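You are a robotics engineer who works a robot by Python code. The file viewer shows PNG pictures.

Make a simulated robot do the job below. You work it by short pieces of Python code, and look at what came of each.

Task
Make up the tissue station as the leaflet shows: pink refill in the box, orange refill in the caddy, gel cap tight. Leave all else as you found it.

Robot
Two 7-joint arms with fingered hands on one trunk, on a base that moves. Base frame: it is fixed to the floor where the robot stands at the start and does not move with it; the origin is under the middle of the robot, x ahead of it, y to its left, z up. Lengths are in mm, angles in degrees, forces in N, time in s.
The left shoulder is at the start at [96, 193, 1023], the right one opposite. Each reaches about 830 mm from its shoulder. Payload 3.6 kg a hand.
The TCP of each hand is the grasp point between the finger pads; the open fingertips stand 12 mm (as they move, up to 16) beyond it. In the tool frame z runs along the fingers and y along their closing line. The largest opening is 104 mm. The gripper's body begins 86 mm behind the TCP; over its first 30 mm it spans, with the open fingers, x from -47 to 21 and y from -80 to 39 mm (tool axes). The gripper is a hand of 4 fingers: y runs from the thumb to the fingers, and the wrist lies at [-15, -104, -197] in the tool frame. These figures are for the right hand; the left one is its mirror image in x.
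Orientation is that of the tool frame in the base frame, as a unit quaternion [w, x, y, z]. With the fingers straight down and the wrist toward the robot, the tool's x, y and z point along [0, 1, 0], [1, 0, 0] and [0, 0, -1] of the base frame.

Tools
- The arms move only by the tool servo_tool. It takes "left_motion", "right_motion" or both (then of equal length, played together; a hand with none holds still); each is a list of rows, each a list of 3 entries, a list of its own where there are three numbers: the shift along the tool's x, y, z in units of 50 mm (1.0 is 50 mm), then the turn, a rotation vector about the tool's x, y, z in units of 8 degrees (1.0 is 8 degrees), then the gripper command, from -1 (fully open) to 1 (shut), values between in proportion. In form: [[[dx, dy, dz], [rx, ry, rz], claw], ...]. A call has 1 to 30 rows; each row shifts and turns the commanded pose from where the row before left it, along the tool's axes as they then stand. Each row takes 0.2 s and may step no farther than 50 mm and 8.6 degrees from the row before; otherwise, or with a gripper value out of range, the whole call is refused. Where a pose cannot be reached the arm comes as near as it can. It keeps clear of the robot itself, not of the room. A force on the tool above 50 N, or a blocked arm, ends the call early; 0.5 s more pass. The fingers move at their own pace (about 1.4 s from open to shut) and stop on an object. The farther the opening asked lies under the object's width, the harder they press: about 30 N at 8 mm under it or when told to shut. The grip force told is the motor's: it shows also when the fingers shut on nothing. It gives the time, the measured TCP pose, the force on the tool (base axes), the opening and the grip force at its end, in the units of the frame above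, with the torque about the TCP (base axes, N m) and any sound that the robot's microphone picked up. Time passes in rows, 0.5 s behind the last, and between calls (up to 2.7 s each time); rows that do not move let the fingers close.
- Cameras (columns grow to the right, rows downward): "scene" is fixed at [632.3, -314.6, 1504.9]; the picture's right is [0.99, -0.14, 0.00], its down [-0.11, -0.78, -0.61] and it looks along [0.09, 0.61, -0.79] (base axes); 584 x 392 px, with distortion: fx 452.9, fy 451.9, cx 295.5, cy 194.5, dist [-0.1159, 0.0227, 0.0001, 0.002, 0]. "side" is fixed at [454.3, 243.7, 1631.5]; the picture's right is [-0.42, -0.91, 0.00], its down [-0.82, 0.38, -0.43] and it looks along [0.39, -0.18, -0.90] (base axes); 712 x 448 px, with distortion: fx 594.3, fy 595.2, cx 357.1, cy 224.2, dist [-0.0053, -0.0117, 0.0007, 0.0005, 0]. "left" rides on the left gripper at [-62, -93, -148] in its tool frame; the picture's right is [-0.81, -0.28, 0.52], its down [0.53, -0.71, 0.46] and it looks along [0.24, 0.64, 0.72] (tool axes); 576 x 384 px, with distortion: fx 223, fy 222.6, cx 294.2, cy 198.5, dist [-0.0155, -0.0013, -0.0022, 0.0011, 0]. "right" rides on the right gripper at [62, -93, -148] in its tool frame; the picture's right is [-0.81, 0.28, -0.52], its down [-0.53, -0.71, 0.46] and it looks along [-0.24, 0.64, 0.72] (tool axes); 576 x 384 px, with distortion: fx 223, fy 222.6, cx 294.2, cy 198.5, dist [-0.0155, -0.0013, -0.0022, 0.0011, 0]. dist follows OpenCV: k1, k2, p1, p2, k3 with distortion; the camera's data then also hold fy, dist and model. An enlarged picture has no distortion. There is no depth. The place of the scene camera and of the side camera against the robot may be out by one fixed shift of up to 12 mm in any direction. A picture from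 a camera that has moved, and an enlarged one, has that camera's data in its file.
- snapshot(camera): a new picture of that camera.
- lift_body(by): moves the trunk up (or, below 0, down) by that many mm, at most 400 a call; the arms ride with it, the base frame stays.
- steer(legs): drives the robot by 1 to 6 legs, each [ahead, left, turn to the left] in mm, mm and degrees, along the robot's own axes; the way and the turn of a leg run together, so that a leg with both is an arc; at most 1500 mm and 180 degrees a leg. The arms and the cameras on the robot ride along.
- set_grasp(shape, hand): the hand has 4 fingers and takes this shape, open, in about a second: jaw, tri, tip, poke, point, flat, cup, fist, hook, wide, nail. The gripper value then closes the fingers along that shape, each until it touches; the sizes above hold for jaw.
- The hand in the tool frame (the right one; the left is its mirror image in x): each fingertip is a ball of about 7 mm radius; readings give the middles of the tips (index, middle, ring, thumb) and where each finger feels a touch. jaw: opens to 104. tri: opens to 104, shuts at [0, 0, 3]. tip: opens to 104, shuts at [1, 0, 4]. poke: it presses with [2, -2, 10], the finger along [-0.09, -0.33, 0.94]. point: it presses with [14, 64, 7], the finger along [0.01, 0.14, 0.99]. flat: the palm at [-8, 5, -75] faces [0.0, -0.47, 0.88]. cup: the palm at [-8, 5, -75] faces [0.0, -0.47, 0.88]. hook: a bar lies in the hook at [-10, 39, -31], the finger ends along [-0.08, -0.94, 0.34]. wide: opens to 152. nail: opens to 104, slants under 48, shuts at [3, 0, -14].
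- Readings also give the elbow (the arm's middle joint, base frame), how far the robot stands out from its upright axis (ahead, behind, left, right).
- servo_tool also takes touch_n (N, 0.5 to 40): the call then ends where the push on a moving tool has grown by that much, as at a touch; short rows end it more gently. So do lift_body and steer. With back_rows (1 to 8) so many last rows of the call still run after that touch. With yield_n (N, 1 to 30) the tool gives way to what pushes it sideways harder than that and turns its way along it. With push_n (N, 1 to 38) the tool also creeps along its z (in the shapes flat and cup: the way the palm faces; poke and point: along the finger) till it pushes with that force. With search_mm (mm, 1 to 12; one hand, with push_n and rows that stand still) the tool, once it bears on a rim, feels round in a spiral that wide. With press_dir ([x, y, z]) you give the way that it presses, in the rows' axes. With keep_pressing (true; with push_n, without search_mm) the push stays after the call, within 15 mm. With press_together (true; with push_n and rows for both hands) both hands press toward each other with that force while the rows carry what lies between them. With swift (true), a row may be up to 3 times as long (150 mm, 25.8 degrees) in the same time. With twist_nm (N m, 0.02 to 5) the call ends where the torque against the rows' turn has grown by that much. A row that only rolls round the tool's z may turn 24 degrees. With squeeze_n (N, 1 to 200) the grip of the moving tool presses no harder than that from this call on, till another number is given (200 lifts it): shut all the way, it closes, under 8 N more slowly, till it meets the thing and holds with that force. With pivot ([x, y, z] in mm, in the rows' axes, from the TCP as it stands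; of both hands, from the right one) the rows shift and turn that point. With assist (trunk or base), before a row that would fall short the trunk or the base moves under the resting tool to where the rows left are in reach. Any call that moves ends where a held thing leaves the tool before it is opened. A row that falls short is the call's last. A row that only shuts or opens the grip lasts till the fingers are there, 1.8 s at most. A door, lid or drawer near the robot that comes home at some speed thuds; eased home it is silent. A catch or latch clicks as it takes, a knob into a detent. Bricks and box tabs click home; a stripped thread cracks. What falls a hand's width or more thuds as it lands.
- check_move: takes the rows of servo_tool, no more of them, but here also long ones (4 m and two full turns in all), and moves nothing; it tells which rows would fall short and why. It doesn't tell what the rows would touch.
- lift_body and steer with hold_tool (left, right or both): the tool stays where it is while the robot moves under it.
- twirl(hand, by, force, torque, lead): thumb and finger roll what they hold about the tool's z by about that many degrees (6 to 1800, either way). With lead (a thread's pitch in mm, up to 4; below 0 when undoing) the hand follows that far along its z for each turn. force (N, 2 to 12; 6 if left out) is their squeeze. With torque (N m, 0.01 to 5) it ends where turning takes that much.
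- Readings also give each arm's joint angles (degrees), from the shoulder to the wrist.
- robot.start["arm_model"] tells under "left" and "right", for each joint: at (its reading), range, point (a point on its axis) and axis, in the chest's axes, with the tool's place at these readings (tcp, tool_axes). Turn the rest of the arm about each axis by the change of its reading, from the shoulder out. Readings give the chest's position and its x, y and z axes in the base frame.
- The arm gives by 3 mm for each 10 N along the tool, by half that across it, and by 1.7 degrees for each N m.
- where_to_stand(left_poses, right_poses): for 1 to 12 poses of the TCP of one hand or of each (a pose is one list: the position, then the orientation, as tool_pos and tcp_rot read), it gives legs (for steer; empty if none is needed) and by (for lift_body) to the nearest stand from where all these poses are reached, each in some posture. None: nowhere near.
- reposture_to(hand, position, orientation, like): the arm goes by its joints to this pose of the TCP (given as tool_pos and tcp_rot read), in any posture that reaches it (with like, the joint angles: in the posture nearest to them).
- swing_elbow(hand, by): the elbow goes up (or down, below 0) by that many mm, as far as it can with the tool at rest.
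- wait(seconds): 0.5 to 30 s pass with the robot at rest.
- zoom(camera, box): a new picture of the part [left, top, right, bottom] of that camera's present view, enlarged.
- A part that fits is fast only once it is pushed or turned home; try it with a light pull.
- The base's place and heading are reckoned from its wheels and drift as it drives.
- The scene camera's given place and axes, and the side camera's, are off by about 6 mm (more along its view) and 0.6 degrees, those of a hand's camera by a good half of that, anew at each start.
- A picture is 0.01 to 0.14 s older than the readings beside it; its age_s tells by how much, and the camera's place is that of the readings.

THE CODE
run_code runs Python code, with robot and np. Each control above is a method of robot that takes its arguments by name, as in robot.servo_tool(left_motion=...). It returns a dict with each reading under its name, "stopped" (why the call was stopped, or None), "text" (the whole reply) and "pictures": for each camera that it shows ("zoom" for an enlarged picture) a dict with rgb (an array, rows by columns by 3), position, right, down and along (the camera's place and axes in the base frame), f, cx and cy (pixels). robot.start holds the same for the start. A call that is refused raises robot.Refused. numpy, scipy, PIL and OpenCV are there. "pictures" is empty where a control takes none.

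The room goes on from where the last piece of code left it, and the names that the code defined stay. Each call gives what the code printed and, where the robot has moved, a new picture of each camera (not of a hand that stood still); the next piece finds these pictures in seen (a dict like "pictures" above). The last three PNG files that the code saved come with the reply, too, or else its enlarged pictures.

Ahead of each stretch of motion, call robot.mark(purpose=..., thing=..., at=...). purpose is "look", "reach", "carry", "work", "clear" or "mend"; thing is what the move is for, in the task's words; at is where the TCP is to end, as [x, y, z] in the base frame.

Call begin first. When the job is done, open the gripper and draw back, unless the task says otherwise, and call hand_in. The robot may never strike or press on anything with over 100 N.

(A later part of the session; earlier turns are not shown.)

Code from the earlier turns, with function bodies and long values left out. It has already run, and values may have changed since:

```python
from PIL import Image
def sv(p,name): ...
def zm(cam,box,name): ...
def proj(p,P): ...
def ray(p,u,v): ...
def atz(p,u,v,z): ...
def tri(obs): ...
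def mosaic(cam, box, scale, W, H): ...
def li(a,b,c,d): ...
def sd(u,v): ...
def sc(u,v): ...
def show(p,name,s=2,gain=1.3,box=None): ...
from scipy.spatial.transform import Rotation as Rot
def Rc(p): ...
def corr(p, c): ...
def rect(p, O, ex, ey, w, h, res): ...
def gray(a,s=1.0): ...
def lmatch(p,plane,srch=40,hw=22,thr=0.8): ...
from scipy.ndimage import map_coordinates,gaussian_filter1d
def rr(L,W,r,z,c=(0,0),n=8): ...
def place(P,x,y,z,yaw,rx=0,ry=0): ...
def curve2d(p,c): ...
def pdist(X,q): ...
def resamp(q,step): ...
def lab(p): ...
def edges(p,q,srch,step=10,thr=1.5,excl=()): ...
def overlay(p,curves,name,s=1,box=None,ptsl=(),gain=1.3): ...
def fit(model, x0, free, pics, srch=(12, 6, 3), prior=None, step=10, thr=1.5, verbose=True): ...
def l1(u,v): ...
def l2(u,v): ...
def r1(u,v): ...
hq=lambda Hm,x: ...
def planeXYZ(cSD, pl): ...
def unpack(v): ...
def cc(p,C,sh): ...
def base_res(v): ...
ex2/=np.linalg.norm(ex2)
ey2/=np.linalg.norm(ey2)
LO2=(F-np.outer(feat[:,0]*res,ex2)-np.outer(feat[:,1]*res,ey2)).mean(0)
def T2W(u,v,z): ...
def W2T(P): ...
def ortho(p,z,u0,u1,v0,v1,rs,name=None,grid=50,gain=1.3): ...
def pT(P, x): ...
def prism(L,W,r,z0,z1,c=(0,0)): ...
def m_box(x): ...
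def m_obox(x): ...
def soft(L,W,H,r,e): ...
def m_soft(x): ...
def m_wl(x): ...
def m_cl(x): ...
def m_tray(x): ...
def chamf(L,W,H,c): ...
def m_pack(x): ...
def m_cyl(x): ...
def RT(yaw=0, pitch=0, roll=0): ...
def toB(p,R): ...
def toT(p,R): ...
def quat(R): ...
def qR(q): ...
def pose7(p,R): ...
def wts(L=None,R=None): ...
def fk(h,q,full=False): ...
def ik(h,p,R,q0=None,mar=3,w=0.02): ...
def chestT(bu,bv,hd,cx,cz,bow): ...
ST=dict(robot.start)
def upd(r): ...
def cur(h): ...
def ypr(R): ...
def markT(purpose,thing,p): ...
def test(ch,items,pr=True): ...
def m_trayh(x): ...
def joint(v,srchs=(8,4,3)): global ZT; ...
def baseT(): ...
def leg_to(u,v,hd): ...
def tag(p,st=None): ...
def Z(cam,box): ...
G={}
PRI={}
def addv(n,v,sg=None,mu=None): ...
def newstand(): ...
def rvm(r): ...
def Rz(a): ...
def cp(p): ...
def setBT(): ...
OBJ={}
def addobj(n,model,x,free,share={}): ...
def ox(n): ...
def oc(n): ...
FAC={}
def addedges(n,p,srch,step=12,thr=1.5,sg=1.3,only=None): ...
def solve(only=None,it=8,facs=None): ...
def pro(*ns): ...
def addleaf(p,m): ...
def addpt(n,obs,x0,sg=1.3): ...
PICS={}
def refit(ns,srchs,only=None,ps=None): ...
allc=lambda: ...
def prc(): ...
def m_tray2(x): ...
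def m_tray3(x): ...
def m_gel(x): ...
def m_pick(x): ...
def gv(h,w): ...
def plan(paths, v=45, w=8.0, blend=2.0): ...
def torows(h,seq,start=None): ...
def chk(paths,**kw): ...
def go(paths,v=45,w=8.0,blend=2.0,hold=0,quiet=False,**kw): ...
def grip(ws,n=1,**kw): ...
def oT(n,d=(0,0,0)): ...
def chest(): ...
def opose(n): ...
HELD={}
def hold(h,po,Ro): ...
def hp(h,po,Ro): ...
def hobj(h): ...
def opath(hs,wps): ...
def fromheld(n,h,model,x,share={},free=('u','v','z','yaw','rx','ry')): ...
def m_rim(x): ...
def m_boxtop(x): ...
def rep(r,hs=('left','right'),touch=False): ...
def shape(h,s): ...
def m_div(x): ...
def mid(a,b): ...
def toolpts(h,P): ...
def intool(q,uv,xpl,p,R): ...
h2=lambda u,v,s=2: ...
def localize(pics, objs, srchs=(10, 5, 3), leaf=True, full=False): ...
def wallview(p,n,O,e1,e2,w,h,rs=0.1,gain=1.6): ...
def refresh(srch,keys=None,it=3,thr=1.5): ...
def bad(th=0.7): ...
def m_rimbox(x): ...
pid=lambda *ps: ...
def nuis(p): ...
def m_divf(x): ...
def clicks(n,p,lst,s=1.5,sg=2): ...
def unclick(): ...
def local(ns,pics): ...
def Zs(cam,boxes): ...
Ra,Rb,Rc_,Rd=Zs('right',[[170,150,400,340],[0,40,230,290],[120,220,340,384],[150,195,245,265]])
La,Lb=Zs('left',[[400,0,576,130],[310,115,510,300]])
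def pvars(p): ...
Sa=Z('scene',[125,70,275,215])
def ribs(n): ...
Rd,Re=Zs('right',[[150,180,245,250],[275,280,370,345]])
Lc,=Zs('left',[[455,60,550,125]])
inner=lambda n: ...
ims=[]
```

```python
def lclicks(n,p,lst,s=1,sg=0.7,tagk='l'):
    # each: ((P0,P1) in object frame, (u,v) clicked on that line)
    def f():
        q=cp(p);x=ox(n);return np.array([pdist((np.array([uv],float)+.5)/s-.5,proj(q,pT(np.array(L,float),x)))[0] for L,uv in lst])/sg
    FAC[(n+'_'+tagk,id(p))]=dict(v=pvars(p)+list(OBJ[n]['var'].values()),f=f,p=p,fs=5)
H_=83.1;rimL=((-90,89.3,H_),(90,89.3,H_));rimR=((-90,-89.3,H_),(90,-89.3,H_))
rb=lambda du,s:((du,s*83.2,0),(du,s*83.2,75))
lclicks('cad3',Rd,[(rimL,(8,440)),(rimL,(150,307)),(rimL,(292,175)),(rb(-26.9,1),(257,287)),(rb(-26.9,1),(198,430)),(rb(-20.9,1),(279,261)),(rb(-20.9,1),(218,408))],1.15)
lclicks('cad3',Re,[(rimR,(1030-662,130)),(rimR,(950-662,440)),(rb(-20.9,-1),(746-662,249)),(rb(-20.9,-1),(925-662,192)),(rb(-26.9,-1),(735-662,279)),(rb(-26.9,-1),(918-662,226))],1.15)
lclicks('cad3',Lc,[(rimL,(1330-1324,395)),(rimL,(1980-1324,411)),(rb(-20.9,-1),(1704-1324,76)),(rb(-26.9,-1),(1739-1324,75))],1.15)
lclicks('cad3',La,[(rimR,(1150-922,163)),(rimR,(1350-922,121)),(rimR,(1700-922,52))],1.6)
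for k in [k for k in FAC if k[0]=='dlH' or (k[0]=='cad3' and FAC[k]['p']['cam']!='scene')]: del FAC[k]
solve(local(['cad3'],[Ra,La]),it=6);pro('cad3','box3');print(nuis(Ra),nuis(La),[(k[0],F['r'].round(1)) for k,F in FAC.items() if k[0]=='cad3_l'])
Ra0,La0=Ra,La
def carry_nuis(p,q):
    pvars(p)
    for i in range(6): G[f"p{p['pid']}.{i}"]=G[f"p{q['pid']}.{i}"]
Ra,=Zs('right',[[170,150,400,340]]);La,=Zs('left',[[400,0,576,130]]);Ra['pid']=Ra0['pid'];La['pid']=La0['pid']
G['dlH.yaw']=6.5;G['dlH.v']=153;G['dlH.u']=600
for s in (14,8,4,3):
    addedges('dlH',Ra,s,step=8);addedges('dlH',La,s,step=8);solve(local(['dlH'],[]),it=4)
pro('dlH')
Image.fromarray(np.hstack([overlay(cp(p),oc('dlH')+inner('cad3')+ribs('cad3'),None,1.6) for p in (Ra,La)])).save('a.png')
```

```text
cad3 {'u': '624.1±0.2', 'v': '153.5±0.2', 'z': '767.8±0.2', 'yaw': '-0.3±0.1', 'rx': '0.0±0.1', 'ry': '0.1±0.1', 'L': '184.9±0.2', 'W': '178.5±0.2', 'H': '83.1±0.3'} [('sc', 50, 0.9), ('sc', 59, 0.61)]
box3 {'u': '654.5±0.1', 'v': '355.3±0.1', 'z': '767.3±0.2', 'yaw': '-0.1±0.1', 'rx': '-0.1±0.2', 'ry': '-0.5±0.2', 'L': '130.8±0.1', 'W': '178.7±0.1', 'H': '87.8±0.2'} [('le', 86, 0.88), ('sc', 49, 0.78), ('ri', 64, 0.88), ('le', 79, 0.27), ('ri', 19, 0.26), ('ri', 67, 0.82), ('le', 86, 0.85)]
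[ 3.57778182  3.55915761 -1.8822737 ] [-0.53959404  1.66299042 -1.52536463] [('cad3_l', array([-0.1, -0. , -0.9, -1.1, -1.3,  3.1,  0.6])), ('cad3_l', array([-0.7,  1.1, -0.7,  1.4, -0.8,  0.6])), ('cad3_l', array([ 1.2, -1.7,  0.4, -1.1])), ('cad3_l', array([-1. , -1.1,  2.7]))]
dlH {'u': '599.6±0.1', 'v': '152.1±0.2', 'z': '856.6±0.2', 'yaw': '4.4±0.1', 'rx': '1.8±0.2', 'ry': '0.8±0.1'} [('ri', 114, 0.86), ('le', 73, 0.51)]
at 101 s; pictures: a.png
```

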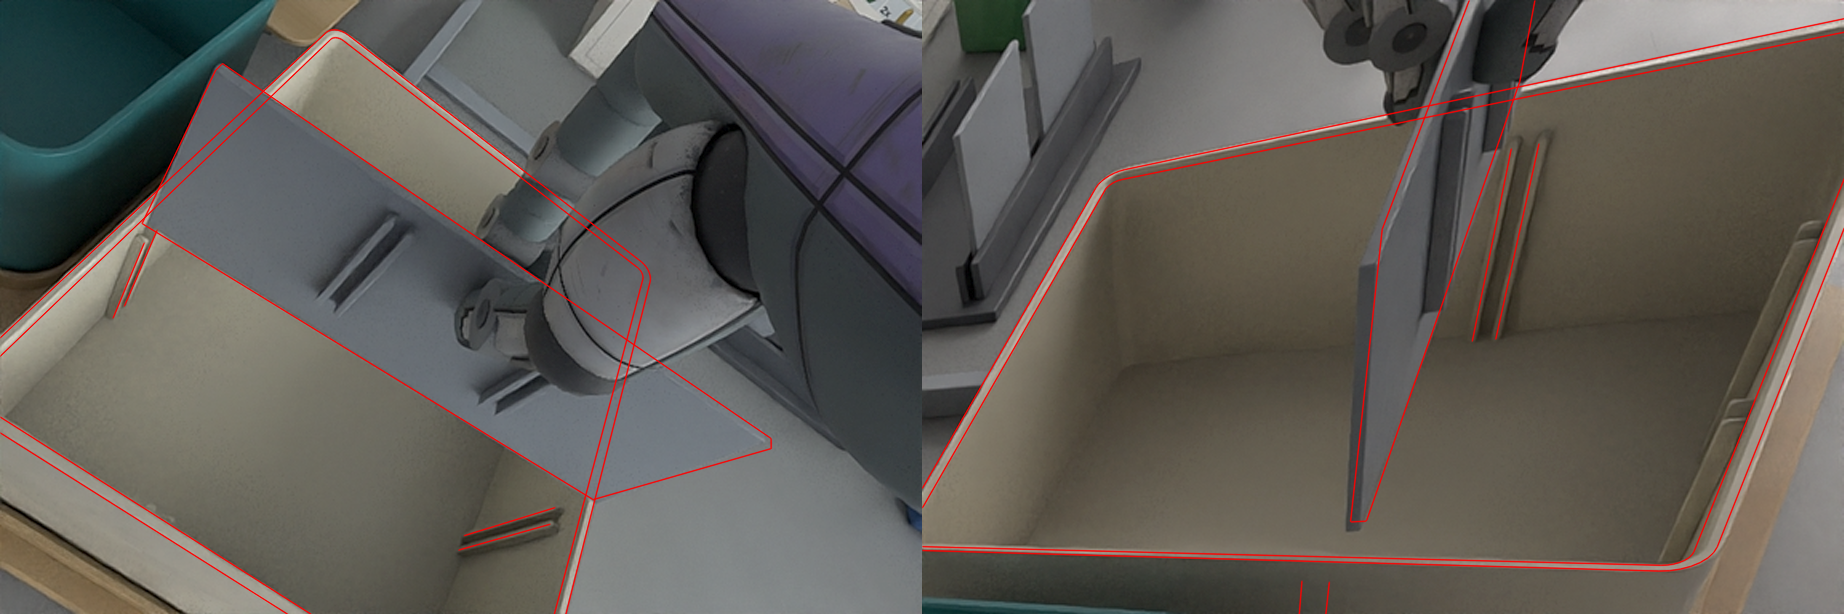

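```python
del FAC[('dlH',id(La))]
clicks('dlH',La,[((0,85.6,75),(1367-922,266)),((0,85.6,0),(1353-922,529))],1.6,0.5)
solve(local(['dlH'],[Ra,La]),it=6)
for s in (3,3):
    addedges('dlH',Ra,s,step=8);solve(local(['dlH','cad3'],[Ra,La]),it=4)
pro('dlH','cad3');print(nuis(Ra),nuis(La),FAC[('dlH',id(La),'c')]['r'].round(1),[F['r'].round(1) for k,F in FAC.items() if k[0]=='cad3_l'])
Image.fromarray(np.hstack([overlay(cp(p),oc('dlH')+inner('cad3')+ribs('cad3'),None,1.6) for p in (Ra,La)])).save('a.png')
```

```text
dlH {'u': '599.9±0.2', 'v': '150.2±0.3', 'z': '855.2±0.3', 'yaw': '3.5±0.1', 'rx': '-0.6±0.1', 'ry': '2.3±0.1'} [('ri', 115, 0.68), ('le', 4, 0.25)]
cad3 {'u': '623.9±0.2', 'v': '152.9±0.2', 'z': '768.2±0.2', 'yaw': '-0.2±0.1', 'rx': '-0.1±0.1', 'ry': '0.1±0.1', 'L': '184.9±0.2', 'W': '178.5±0.2', 'H': '83.1±0.3'} [('sc', 50, 0.9), ('sc', 59, 0.59)]
[ 3.13635812  2.95214378 -1.49007627] [ 0.39287967  1.866959   -0.39410647] [ 0.2 -2.9 -2.3  4.7] [array([-0.2, -0.1, -0.8, -0.9, -1.1,  3.3,  0.8]), array([-1.2,  0.5, -0.9,  1. , -1. ,  0.2]), array([ 2.1, -1.3,  0.7, -0.9]), array([-0.4, -0.8,  2.5])]
at 101 s; pictures: a.png
```

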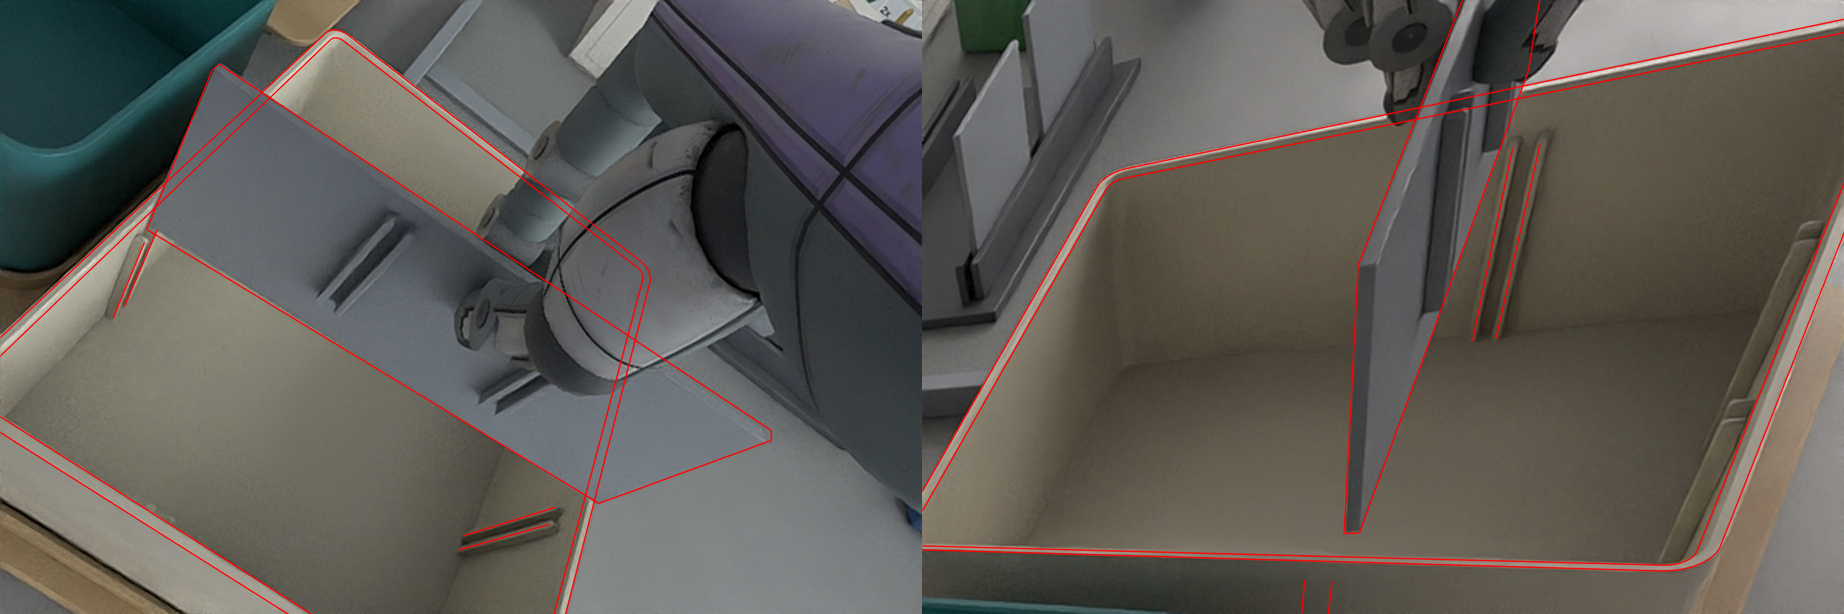

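```python
addobj('dlH',m_divf,dict(ox('dlH'),H=73.5),['u','v','z','yaw','rx','ry','H','W']);PRI['dlH.W']=(171.2,.4)
del FAC[('dlH',id(La),'c')]
clicks('dlH',La,[((0,85.6,73.3),(1367-922,266)),((0,85.6,0),(1353-922,529))],1.6,1)
for s in (5,3,3):
    addedges('dlH',Ra,s,step=8)
    if s==3: unclick();addedges('dlH',La,2.5,step=8)
    solve(local(['dlH','cad3'],[Ra,La]),it=4)
pro('dlH','cad3');print(nuis(Ra),nuis(La))
Image.fromarray(np.hstack([overlay(cp(p),oc('dlH'),None,1.6)[:, 100:850] for p in (Ra,La)])).save('a.png')
```

```text
dlH {'u': '599.8±0.2', 'v': '151.7±0.3', 'z': '856.0±0.4', 'yaw': '3.5±0.1', 'rx': '0.4±0.2', 'ry': '2.5±0.2', 'H': '72.9±0.4', 'W': '171.2±0.3'} [('ri', 115, 0.95), ('le', 85, 0.93)]
cad3 {'u': '623.9±0.2', 'v': '153.3±0.2', 'z': '768.0±0.2', 'yaw': '-0.2±0.1', 'rx': '0.0±0.1', 'ry': '0.1±0.1', 'L': '184.9±0.2', 'W': '178.5±0.2', 'H': '83.1±0.3'} [('sc', 50, 0.9), ('sc', 59, 0.59)]
[ 3.1604588   3.42978825 -1.89283001] [ 1.24536301  1.82476148 -1.01174589]
at 101 s; pictures: a.png
```

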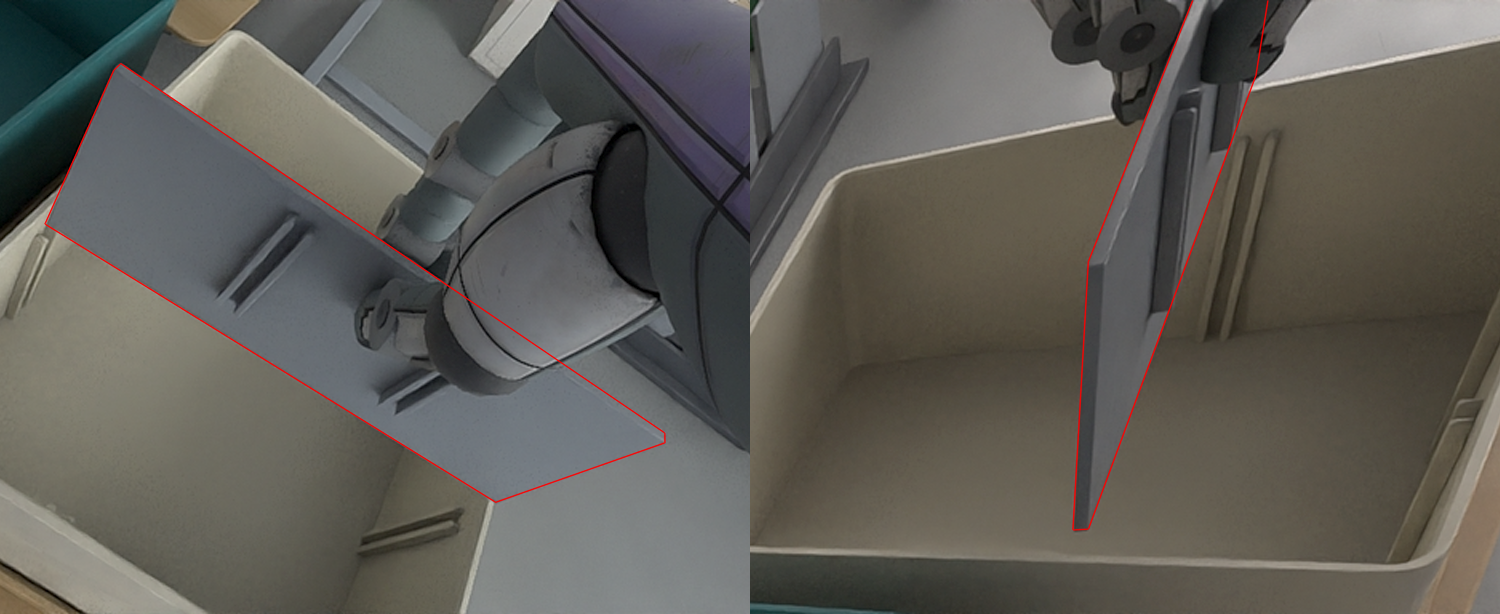

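```python
def inherit(p,q,sg=(.8,.12)):
    pvars(p)
    if p['pid']==q['pid']: return
    for i in range(6):
        n=f"p{p['pid']}.{i}";G[n]=G[f"q{0}".replace('q0',f"p{q['pid']}.{i}")];PRI[n]=(G[n],sg[0] if i<3 else sg[1])
def dropf(n):
    for k in [k for k in FAC if k[0]==n]: del FAC[k]
def setpose(n,po,Ro):
    yaw=np.degrees(np.arctan2(Ro[1,0],Ro[0,0]));rv=np.degrees(Rot.from_matrix(Rz(-yaw)@Ro).as_rotvec())
    for k,a in zip(('u','v','z','yaw','rx','ry'),(*po,yaw,rv[0],rv[1])):
        if f'{n}.{k}' in G: G[f'{n}.{k}']=float(a);PRI[f'{n}.{k}']=(float(a),10 if k in 'uvz' else 6)
hold('right',*opose('dlH'))
ts=oT('cad3',(-23.9,0,3));Rt=Rz(ox('cad3')['yaw'])
markT('carry','long divider',hp('right',ts,Rt)[0])
r=go(opath(['right'],[(ts+[0,0,84],Rt,None,4),(ts+[0,0,72],Rt,None,4)]),w=1.5,blend=0.5,hold=1,touch_n=3);print(r['right_fingertips'])
def track_dl():
    global Ra,La
    R_,Rb=Zs('right',[[170,150,400,340],[0,40,230,290]]);L_,Lb=Zs('left',[[400,0,576,130],[310,115,510,300]])
    inherit(R_,Ra);inherit(L_,La,(.3,.05));Ra,La=R_,L_
    dropf('dlH');setpose('dlH',*hobj('right'));PRI['dlH.H']=(73,.1)
    for s in (12,7,4,3):
        addedges('dlH',Ra,s,step=8);addedges('dlH',La,s,step=8);addedges('box3',Rb,min(s,4));solve(local(['dlH'],[Ra]),it=3)
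    pro('dlH');print(nuis(Ra))
    Image.fromarray(np.hstack([overlay(cp(p),oc('dlH')+inner('cad3')+ribs('cad3'),None,1.6) for p in (Ra,La)])).save('a.png')
track_dl()
```

```text
t 102.6 stopped: None
  right [600.1 149.5 908. ] ypr [4.4 7.  0.8] F [ 0.3 -1.2 -0.3] M [-0.04 -0.    0.03] w 0.1 g 14.1 q [108, 28, -92, 137, 33, -101, 99]
[[3.6, 4.7, 5.0], [-10.9, 4.8, 2.7], [-27.8, 3.8, 0.0], [-0.3, -7.6, 1.8]]
dlH {'u': '600.9±0.1', 'v': '154.6±0.4', 'z': '842.0±0.4', 'yaw': '0.4±0.1', 'rx': '0.6±0.2', 'ry': '-0.4±0.1', 'H': '72.9±0.1', 'W': '171.0±0.4'} [('ri', 113, 0.95), ('le', 92, 0.89)]
[ 3.35669918  4.35854418 -1.97884974]
at 103 s; pictures: scene, right, side, a.png
```

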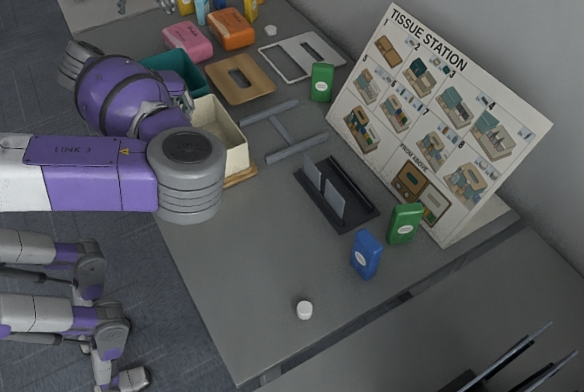

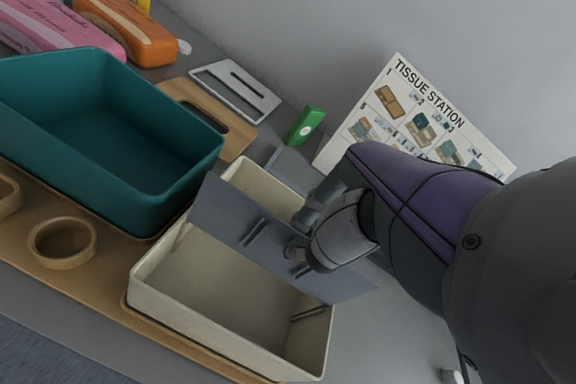

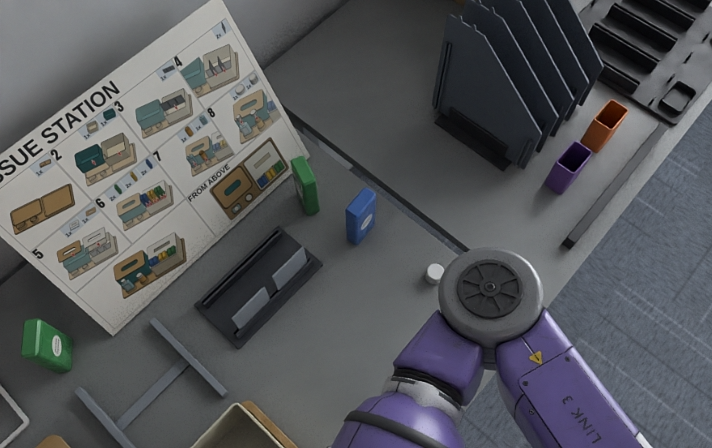

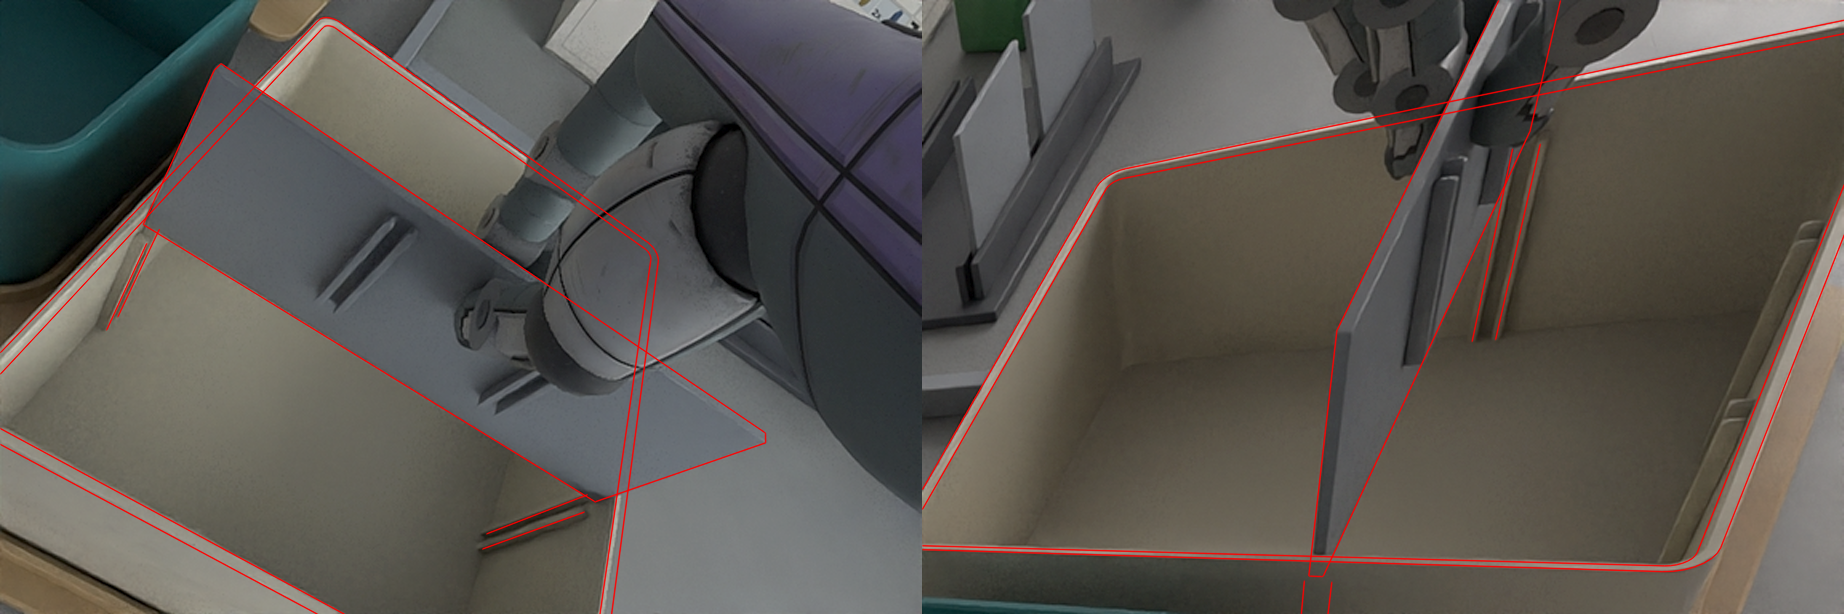

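```python
x=ox('dlH');hold('right',oT('dlH'),Rz(x['yaw']))
r=go(opath(['right'],[(ts+[0,0,70],Rt,None,1.2),(ts+[0,0,60],Rt,None,2.5),(ts+[0,0,-3],Rt,None,5)]),w=1.5,blend=0.5,hold=1,touch_n=4);print(r['right_fingertips'],hobj('right')[0],ts)
Rd,Re=Zs('right',[[120,150,400,384],[240,270,380,365]]);Lc,=Zs('left',[[400,0,576,130]])
Image.fromarray(np.hstack([overlay(p,[],None,1.15,gain=1.5) for p in (Rd,Re,Lc)])).save('a.png')
```

```text
t 109.5 stopped: stopped in row 20 (right hand): the force on the tool changed by as much as was asked; the commanded pose now 
  right [598.9 149.7 836.1] ypr [3.8 7.  0.7] F [ 0.6  1.1 -0.4] M [-0.   -0.01 -0.01] w 0.1 g 14.2 q [101, 28, -101, 133, 21, -96, 102]
[[3.6, 4.7, 5.0], [-10.9, 4.8, 2.7], [-27.8, 3.8, 0.0], [-0.3, -7.6, 1.8]] [599.66136925 154.6677296  770.05536714] [600.0252584  153.42303637 770.96987877]
at 110 s; pictures: scene, right, side, a.png
```

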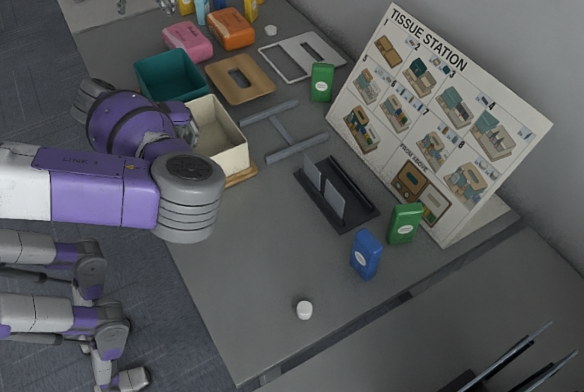

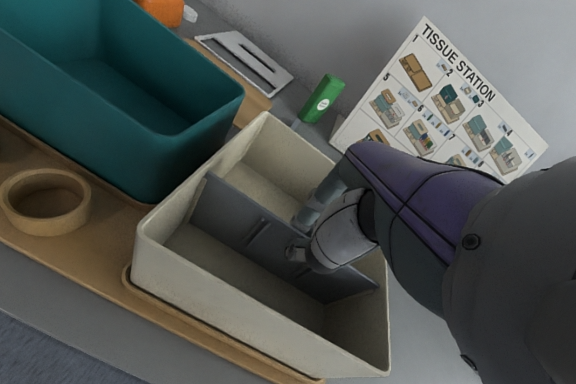

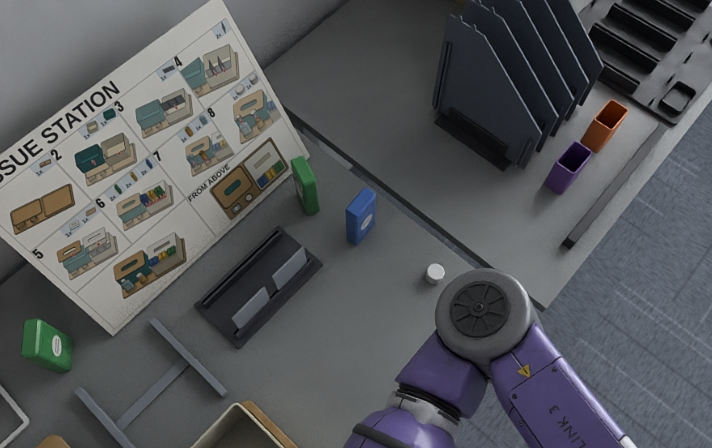

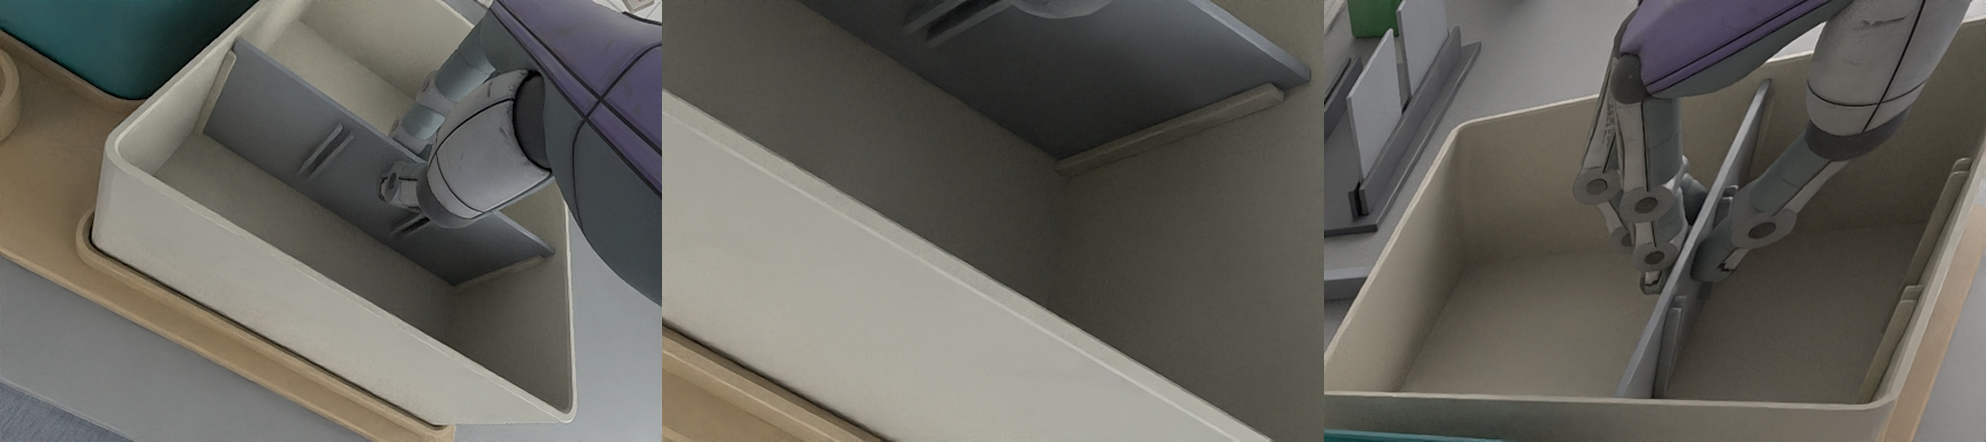

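```python
p,R=cur('right');markT('clear','long divider',p+[0,0,50])
r=grip({'right':20})
pd=oT('d1',(0,10,75-8))-np.array([2,0,0]);print(pd)
P={'right':[(p+[0,0,55],R,22,25),(pd+[-20,10,65],RT(0),28),(pd+[0,0,30],RT(0),28,25),(pd,RT(0),28,15)]}
markT('reach','short divider',pd);r=go(P)
Ra,Rb=Zs('right',[[220,190,380,320],[110,0,440,220]])
m=lmatch(cp(Rb),(LO2,ex2,ey2),thr=0.75);print(len(m));addleaf(Rb,m)
solve(local([],[Ra]),it=3)
for s in (10,5,3): addedges('d1',Ra,s,thr=2.5);addedges('d2',Ra,s,thr=2.5);solve(local([],[Ra]),it=3)
p,R=cur('right');print(nuis(Ra),'plate in tool',R.T@(oT('d1',(0,0,75))-p-nuis(Ra)))
overlay(cp(Ra),oc('d1')+oc('d2'),'a.png',1.2)
```

```text
t 111.2 stopped: None
  right [598.8 149.6 836.1] ypr [3.8 7.  0.7] F [-0.4 -0.  -0.2] M [ 0.01 -0.   -0.01] w 20.2 g 0.1 q [101, 28, -101, 133, 21, -96, 102]
[801.84361879 -29.99749617 829.77005761]
t 114.6 stopped: None
  right [801.2 -31.4 829.6] ypr [0.2 0.1 0.3] F [ 1.  -0.1 -0.1] M [-0.02 -0.02  0.01] w 27.5 g 0.1 q [106, 45, -92, 93, 47, -57, 61]
24
[ 1.77243987 -0.31055839 -0.90345382] plate in tool [-8.2282586   0.87819013 -9.11833643]
at 115 s; pictures: scene, right, side, a.png
```

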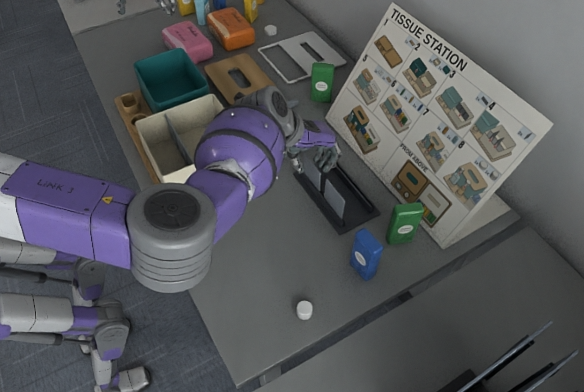

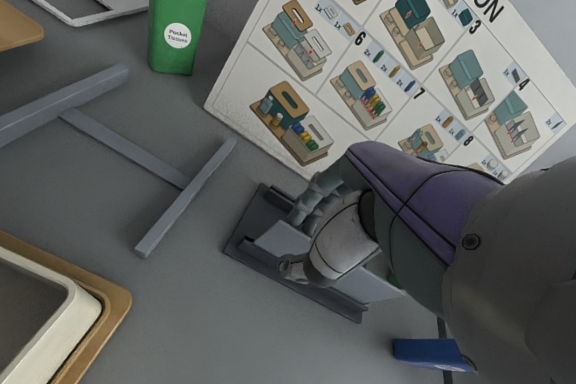

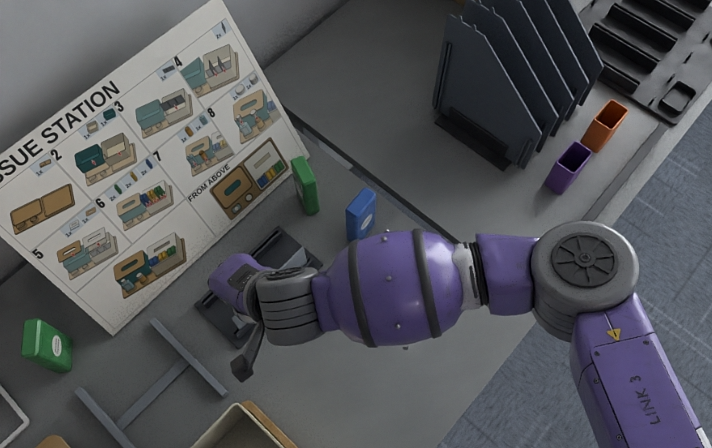

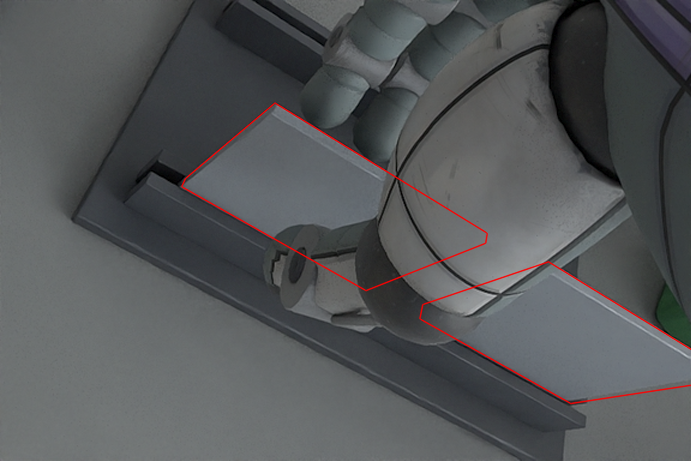

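```python
Sa=Z('scene',[125,85,255,190]);show(Sa,'b.png',1.3)
r=grip({'right':0},squeeze_n=14)
hold('right',oT('d1',(0,0,2))-nuis(Ra),Rz(0))
tsL=oT('cad3',(-57.4,29,3));Rs=Rz(ox('cad3')['yaw']+90);po,Ro=hobj('right')
P=opath(['right'],[(po+[0,0,35],Ro,None,15),(po+[0,0,115],Ro,None,35),(np.r_[tsL[:2],po[2]+115],Rs,None,42),(tsL+[0,0,88],Rs,None,15)])
c=chk(P)
markT('carry','short divider',hp('right',tsL,Rs)[0]);r=go(P,hold=2);print(r['right_fingertips'])
```

```text
t 119.2 stopped: None
  right [802.  -31.5 828.6] ypr [0.2 0.1 0.2] F [ 2.6 -0.7  0.5] M [-0.01 -0.05  0.04] w 0.0 g 13.8 q [106, 45, -92, 93, 47, -56, 61]
20 rows; every row is in reach
right fingertips at the last pose, as now bent (base frame): [[436.0, 386.0, 918.0], [452.0, 393.0, 919.0], [468.0, 399.0, 923.0], [447.0, 377.0, 921.0]]
t 123.9 stopped: None
  right [558.9 183.6 924.9] ypr [89.7 -0.   0.5] F [-0.3  0.2 -0.3] M [ 0.03 -0.01 -0.02] w 0.0 g 14.1 q [114, 38, -88, 123, 89, -54, -6]
[[7.3, 5.0, 5.5], [-11.2, 5.7, 4.3], [-27.1, 4.9, 0.1], [0.8, -8.6, 1.3]]
at 124 s; pictures: scene, right, side, b.png
```

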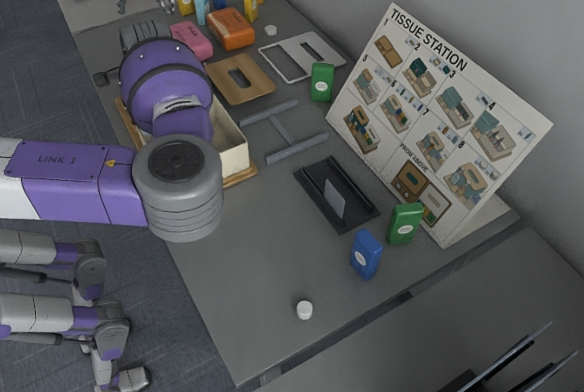

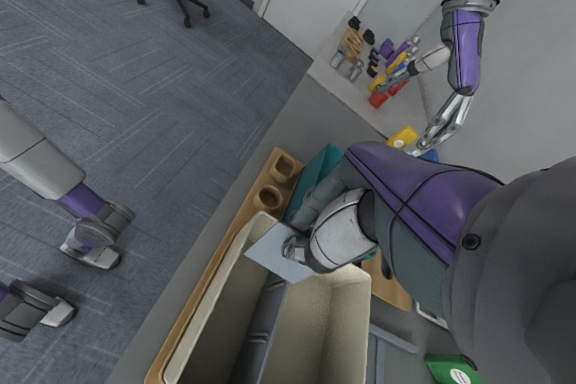

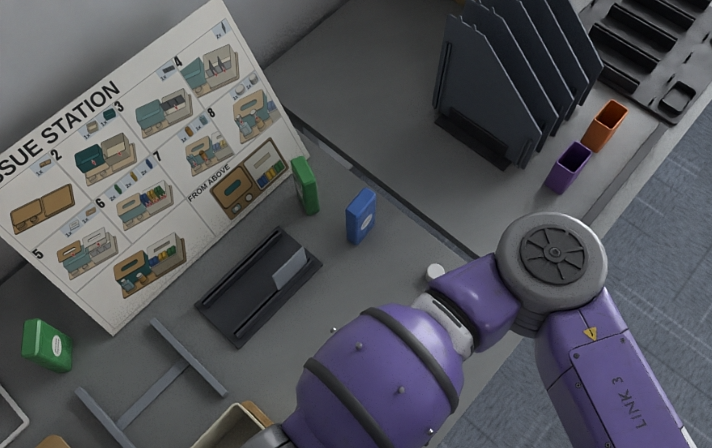

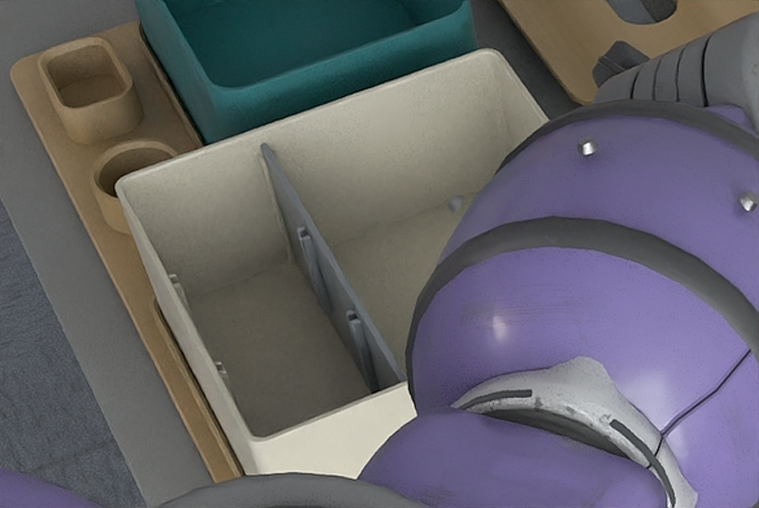

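```python
_edges=edges
OUTER=[False]
def edges(p,q,srch,step=10,thr=1.5,excl=()):
    if not OUTER[0]: return _edges(p,q,srch,step,thr,excl)
    X,T=resamp(q,step);N=np.stack([T[:,1],-T[:,0]],1);h,w=p['rgb'].shape[:2]
    ok=(X[:,0]>srch+4)&(X[:,1]>srch+4)&(X[:,0]<w-srch-5)&(X[:,1]<h-srch-5)
    for b in excl: ok&=~((X[:,0]>b[0])&(X[:,0]<b[2])&(X[:,1]>b[1])&(X[:,1]<b[3]))
    X,T,N=X[ok],T[ok],N[ok];out=[]
    if len(X)==0: return np.zeros((0,2))
    s=np.arange(-srch-1,srch+1.01,0.5);Lb=lab(p);pr=0
    for o in(-2,-1,0,1,2):
        Gd=X[:,None]+N[:,None]*s[None,:,None]+T[:,None]*o
        pr=pr+np.stack([map_coordinates(Lb[...,k],[Gd[...,1],Gd[...,0]],order=1) for k in range(3)],-1)/5
    g=np.linalg.norm(gaussian_filter1d(pr,1.2,axis=1,order=1,mode='nearest'),axis=2)*2
    for x,n,gi in zip(X,N,g):
        js=[j for j in range(2,len(s)-2) if gi[j]>=gi[j-1] and gi[j]>=gi[j+1] and gi[j]>max(2.5,0.35*gi.max())]
        if js: j=js[-1];out.append(x+n*(s[j]+0.25*(gi[j-1]-gi[j+1])/(gi[j-1]-2*gi[j]+gi[j+1]-1e-9)))
    return np.array(out).reshape(-1,2)
def addouter(n,p,s,**k):
    OUTER[0]=True
    try: addedges(n,p,s,**k)
    finally: OUTER[0]=False
Lprev=La
Ra,Rb,Rc_=Zs('right',[[220,205,340,310],[140,195,380,384],[215,135,330,220]]);La,Lb,Lc=Zs('left',[[480,0,576,110],[310,115,510,300],[380,0,576,175]])
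inherit(La,Lprev,(.5,.08))
addobj('cad4',m_rimbox,ox('cad3'),['u','v','z','yaw'],{k:'cad.'+k for k in 'LWH'});OBJ['cad4']['fix'].update(rx=0,ry=0);PRI['cad4.z']=(767.7,.3)
for s in (10,6,4):
    addouter('cad4',Rb,s);addouter('cad4',Lc,min(s,5));addouter('cad4',Sa,4);addedges('box3',Lb,4);addedges('tray',Rb,s,only=[0]);addedges('tray',Rc_,s);solve(local(['cad4'],[Ra,La]),it=3)
pro('cad4');print(nuis(Ra),nuis(La))
HELD['right']=(HELD['right'][0],HELD['right'][1]);po,Ro=hobj('right')
addobj('dsH',m_divf,dict(u=0,v=0,z=0,yaw=0,rx=0,ry=0,T=3,W=62,H=73),['u','v','z','yaw','rx','ry','W']);setpose('dsH',po+nuis(Ra),Ro);PRI['dsH.W']=(62,.5)
def ribs2(n):
    x=ox(n);return [('line',pT([[du,c+d,z0],[du,c+d,69]],x)) for du,z0 in((-86.2,3),(-29,20)) for c in(-29,29) for d in(-3,3)]
Image.fromarray(np.hstack([overlay(cp(p),oc('dsH')+inner('cad4')+ribs2('cad4'),None,1.6) for p in (Ra,La)])).save('a.png');overlay(cp(Rb),oc('dsH')+inner('cad4')+ribs2('cad4'),'b.png',1.8)
```

```text
cad4 {'u': '622.7±0.1', 'v': '152.2±0.2', 'z': '768.2±0.2', 'yaw': '-0.9±0.1', 'L': '184.9±0.2', 'W': '178.5±0.2', 'H': '83.1±0.3'} [('ri', 69, 0.59), ('le', 74, 0.45), ('sc', 61, 0.59)]
[-0.12476083  1.26238983 -2.15370418] [ 1.33282844  1.34728047 -0.76897492]
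at 126 s; pictures: a.png, b.png
```

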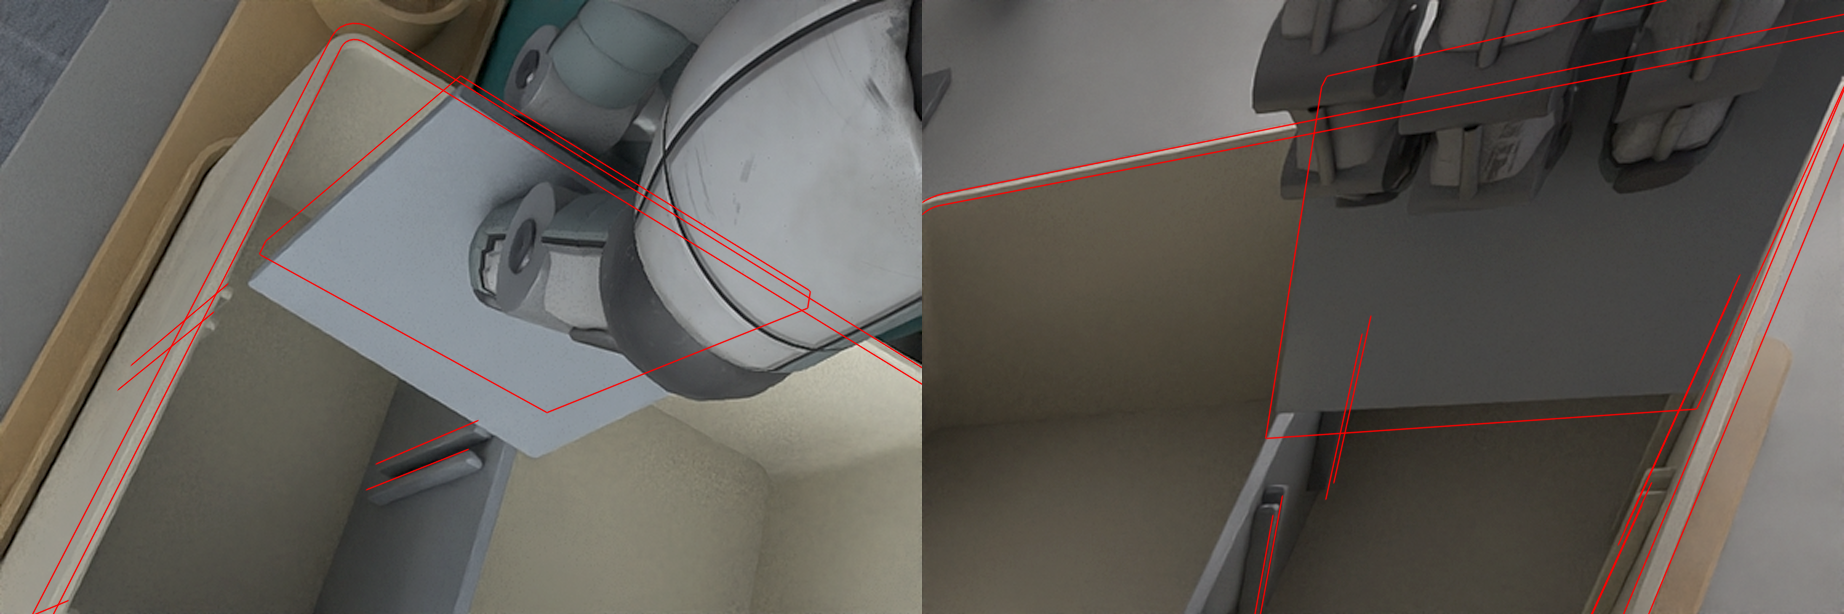

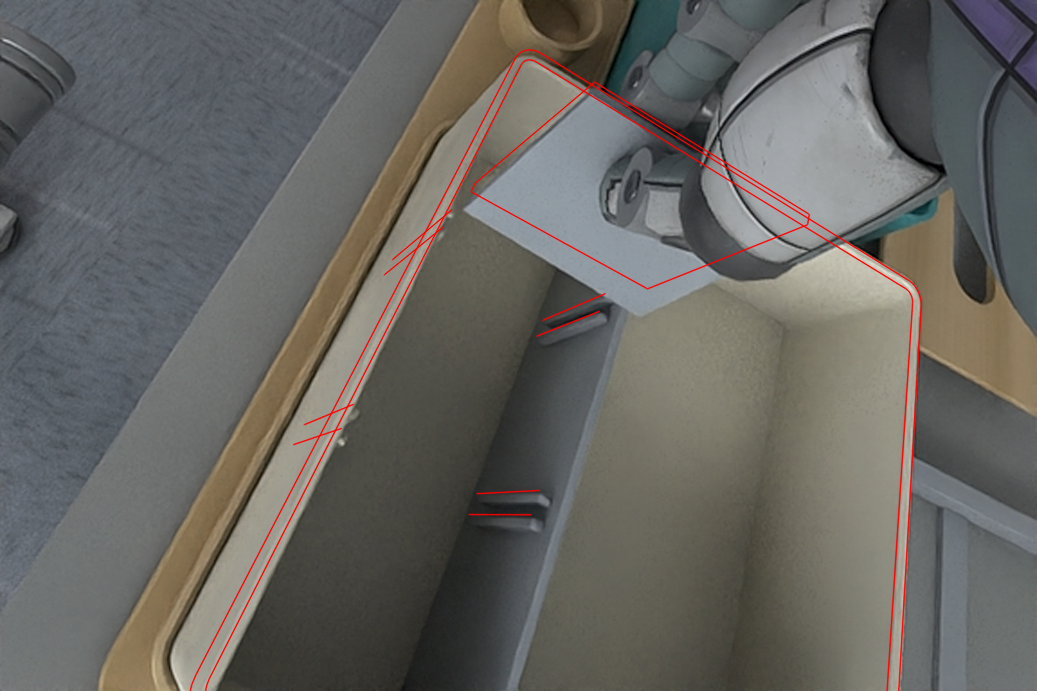

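```python
overlay(cp(Rb),[],'a.png',2.6,(60,0,530,384),gain=1.5);overlay(cp(Lc),[],'b.png',2.4,(30,0,576,384),gain=1.9)
```

```text
at 126 s; pictures: a.png, b.png
```

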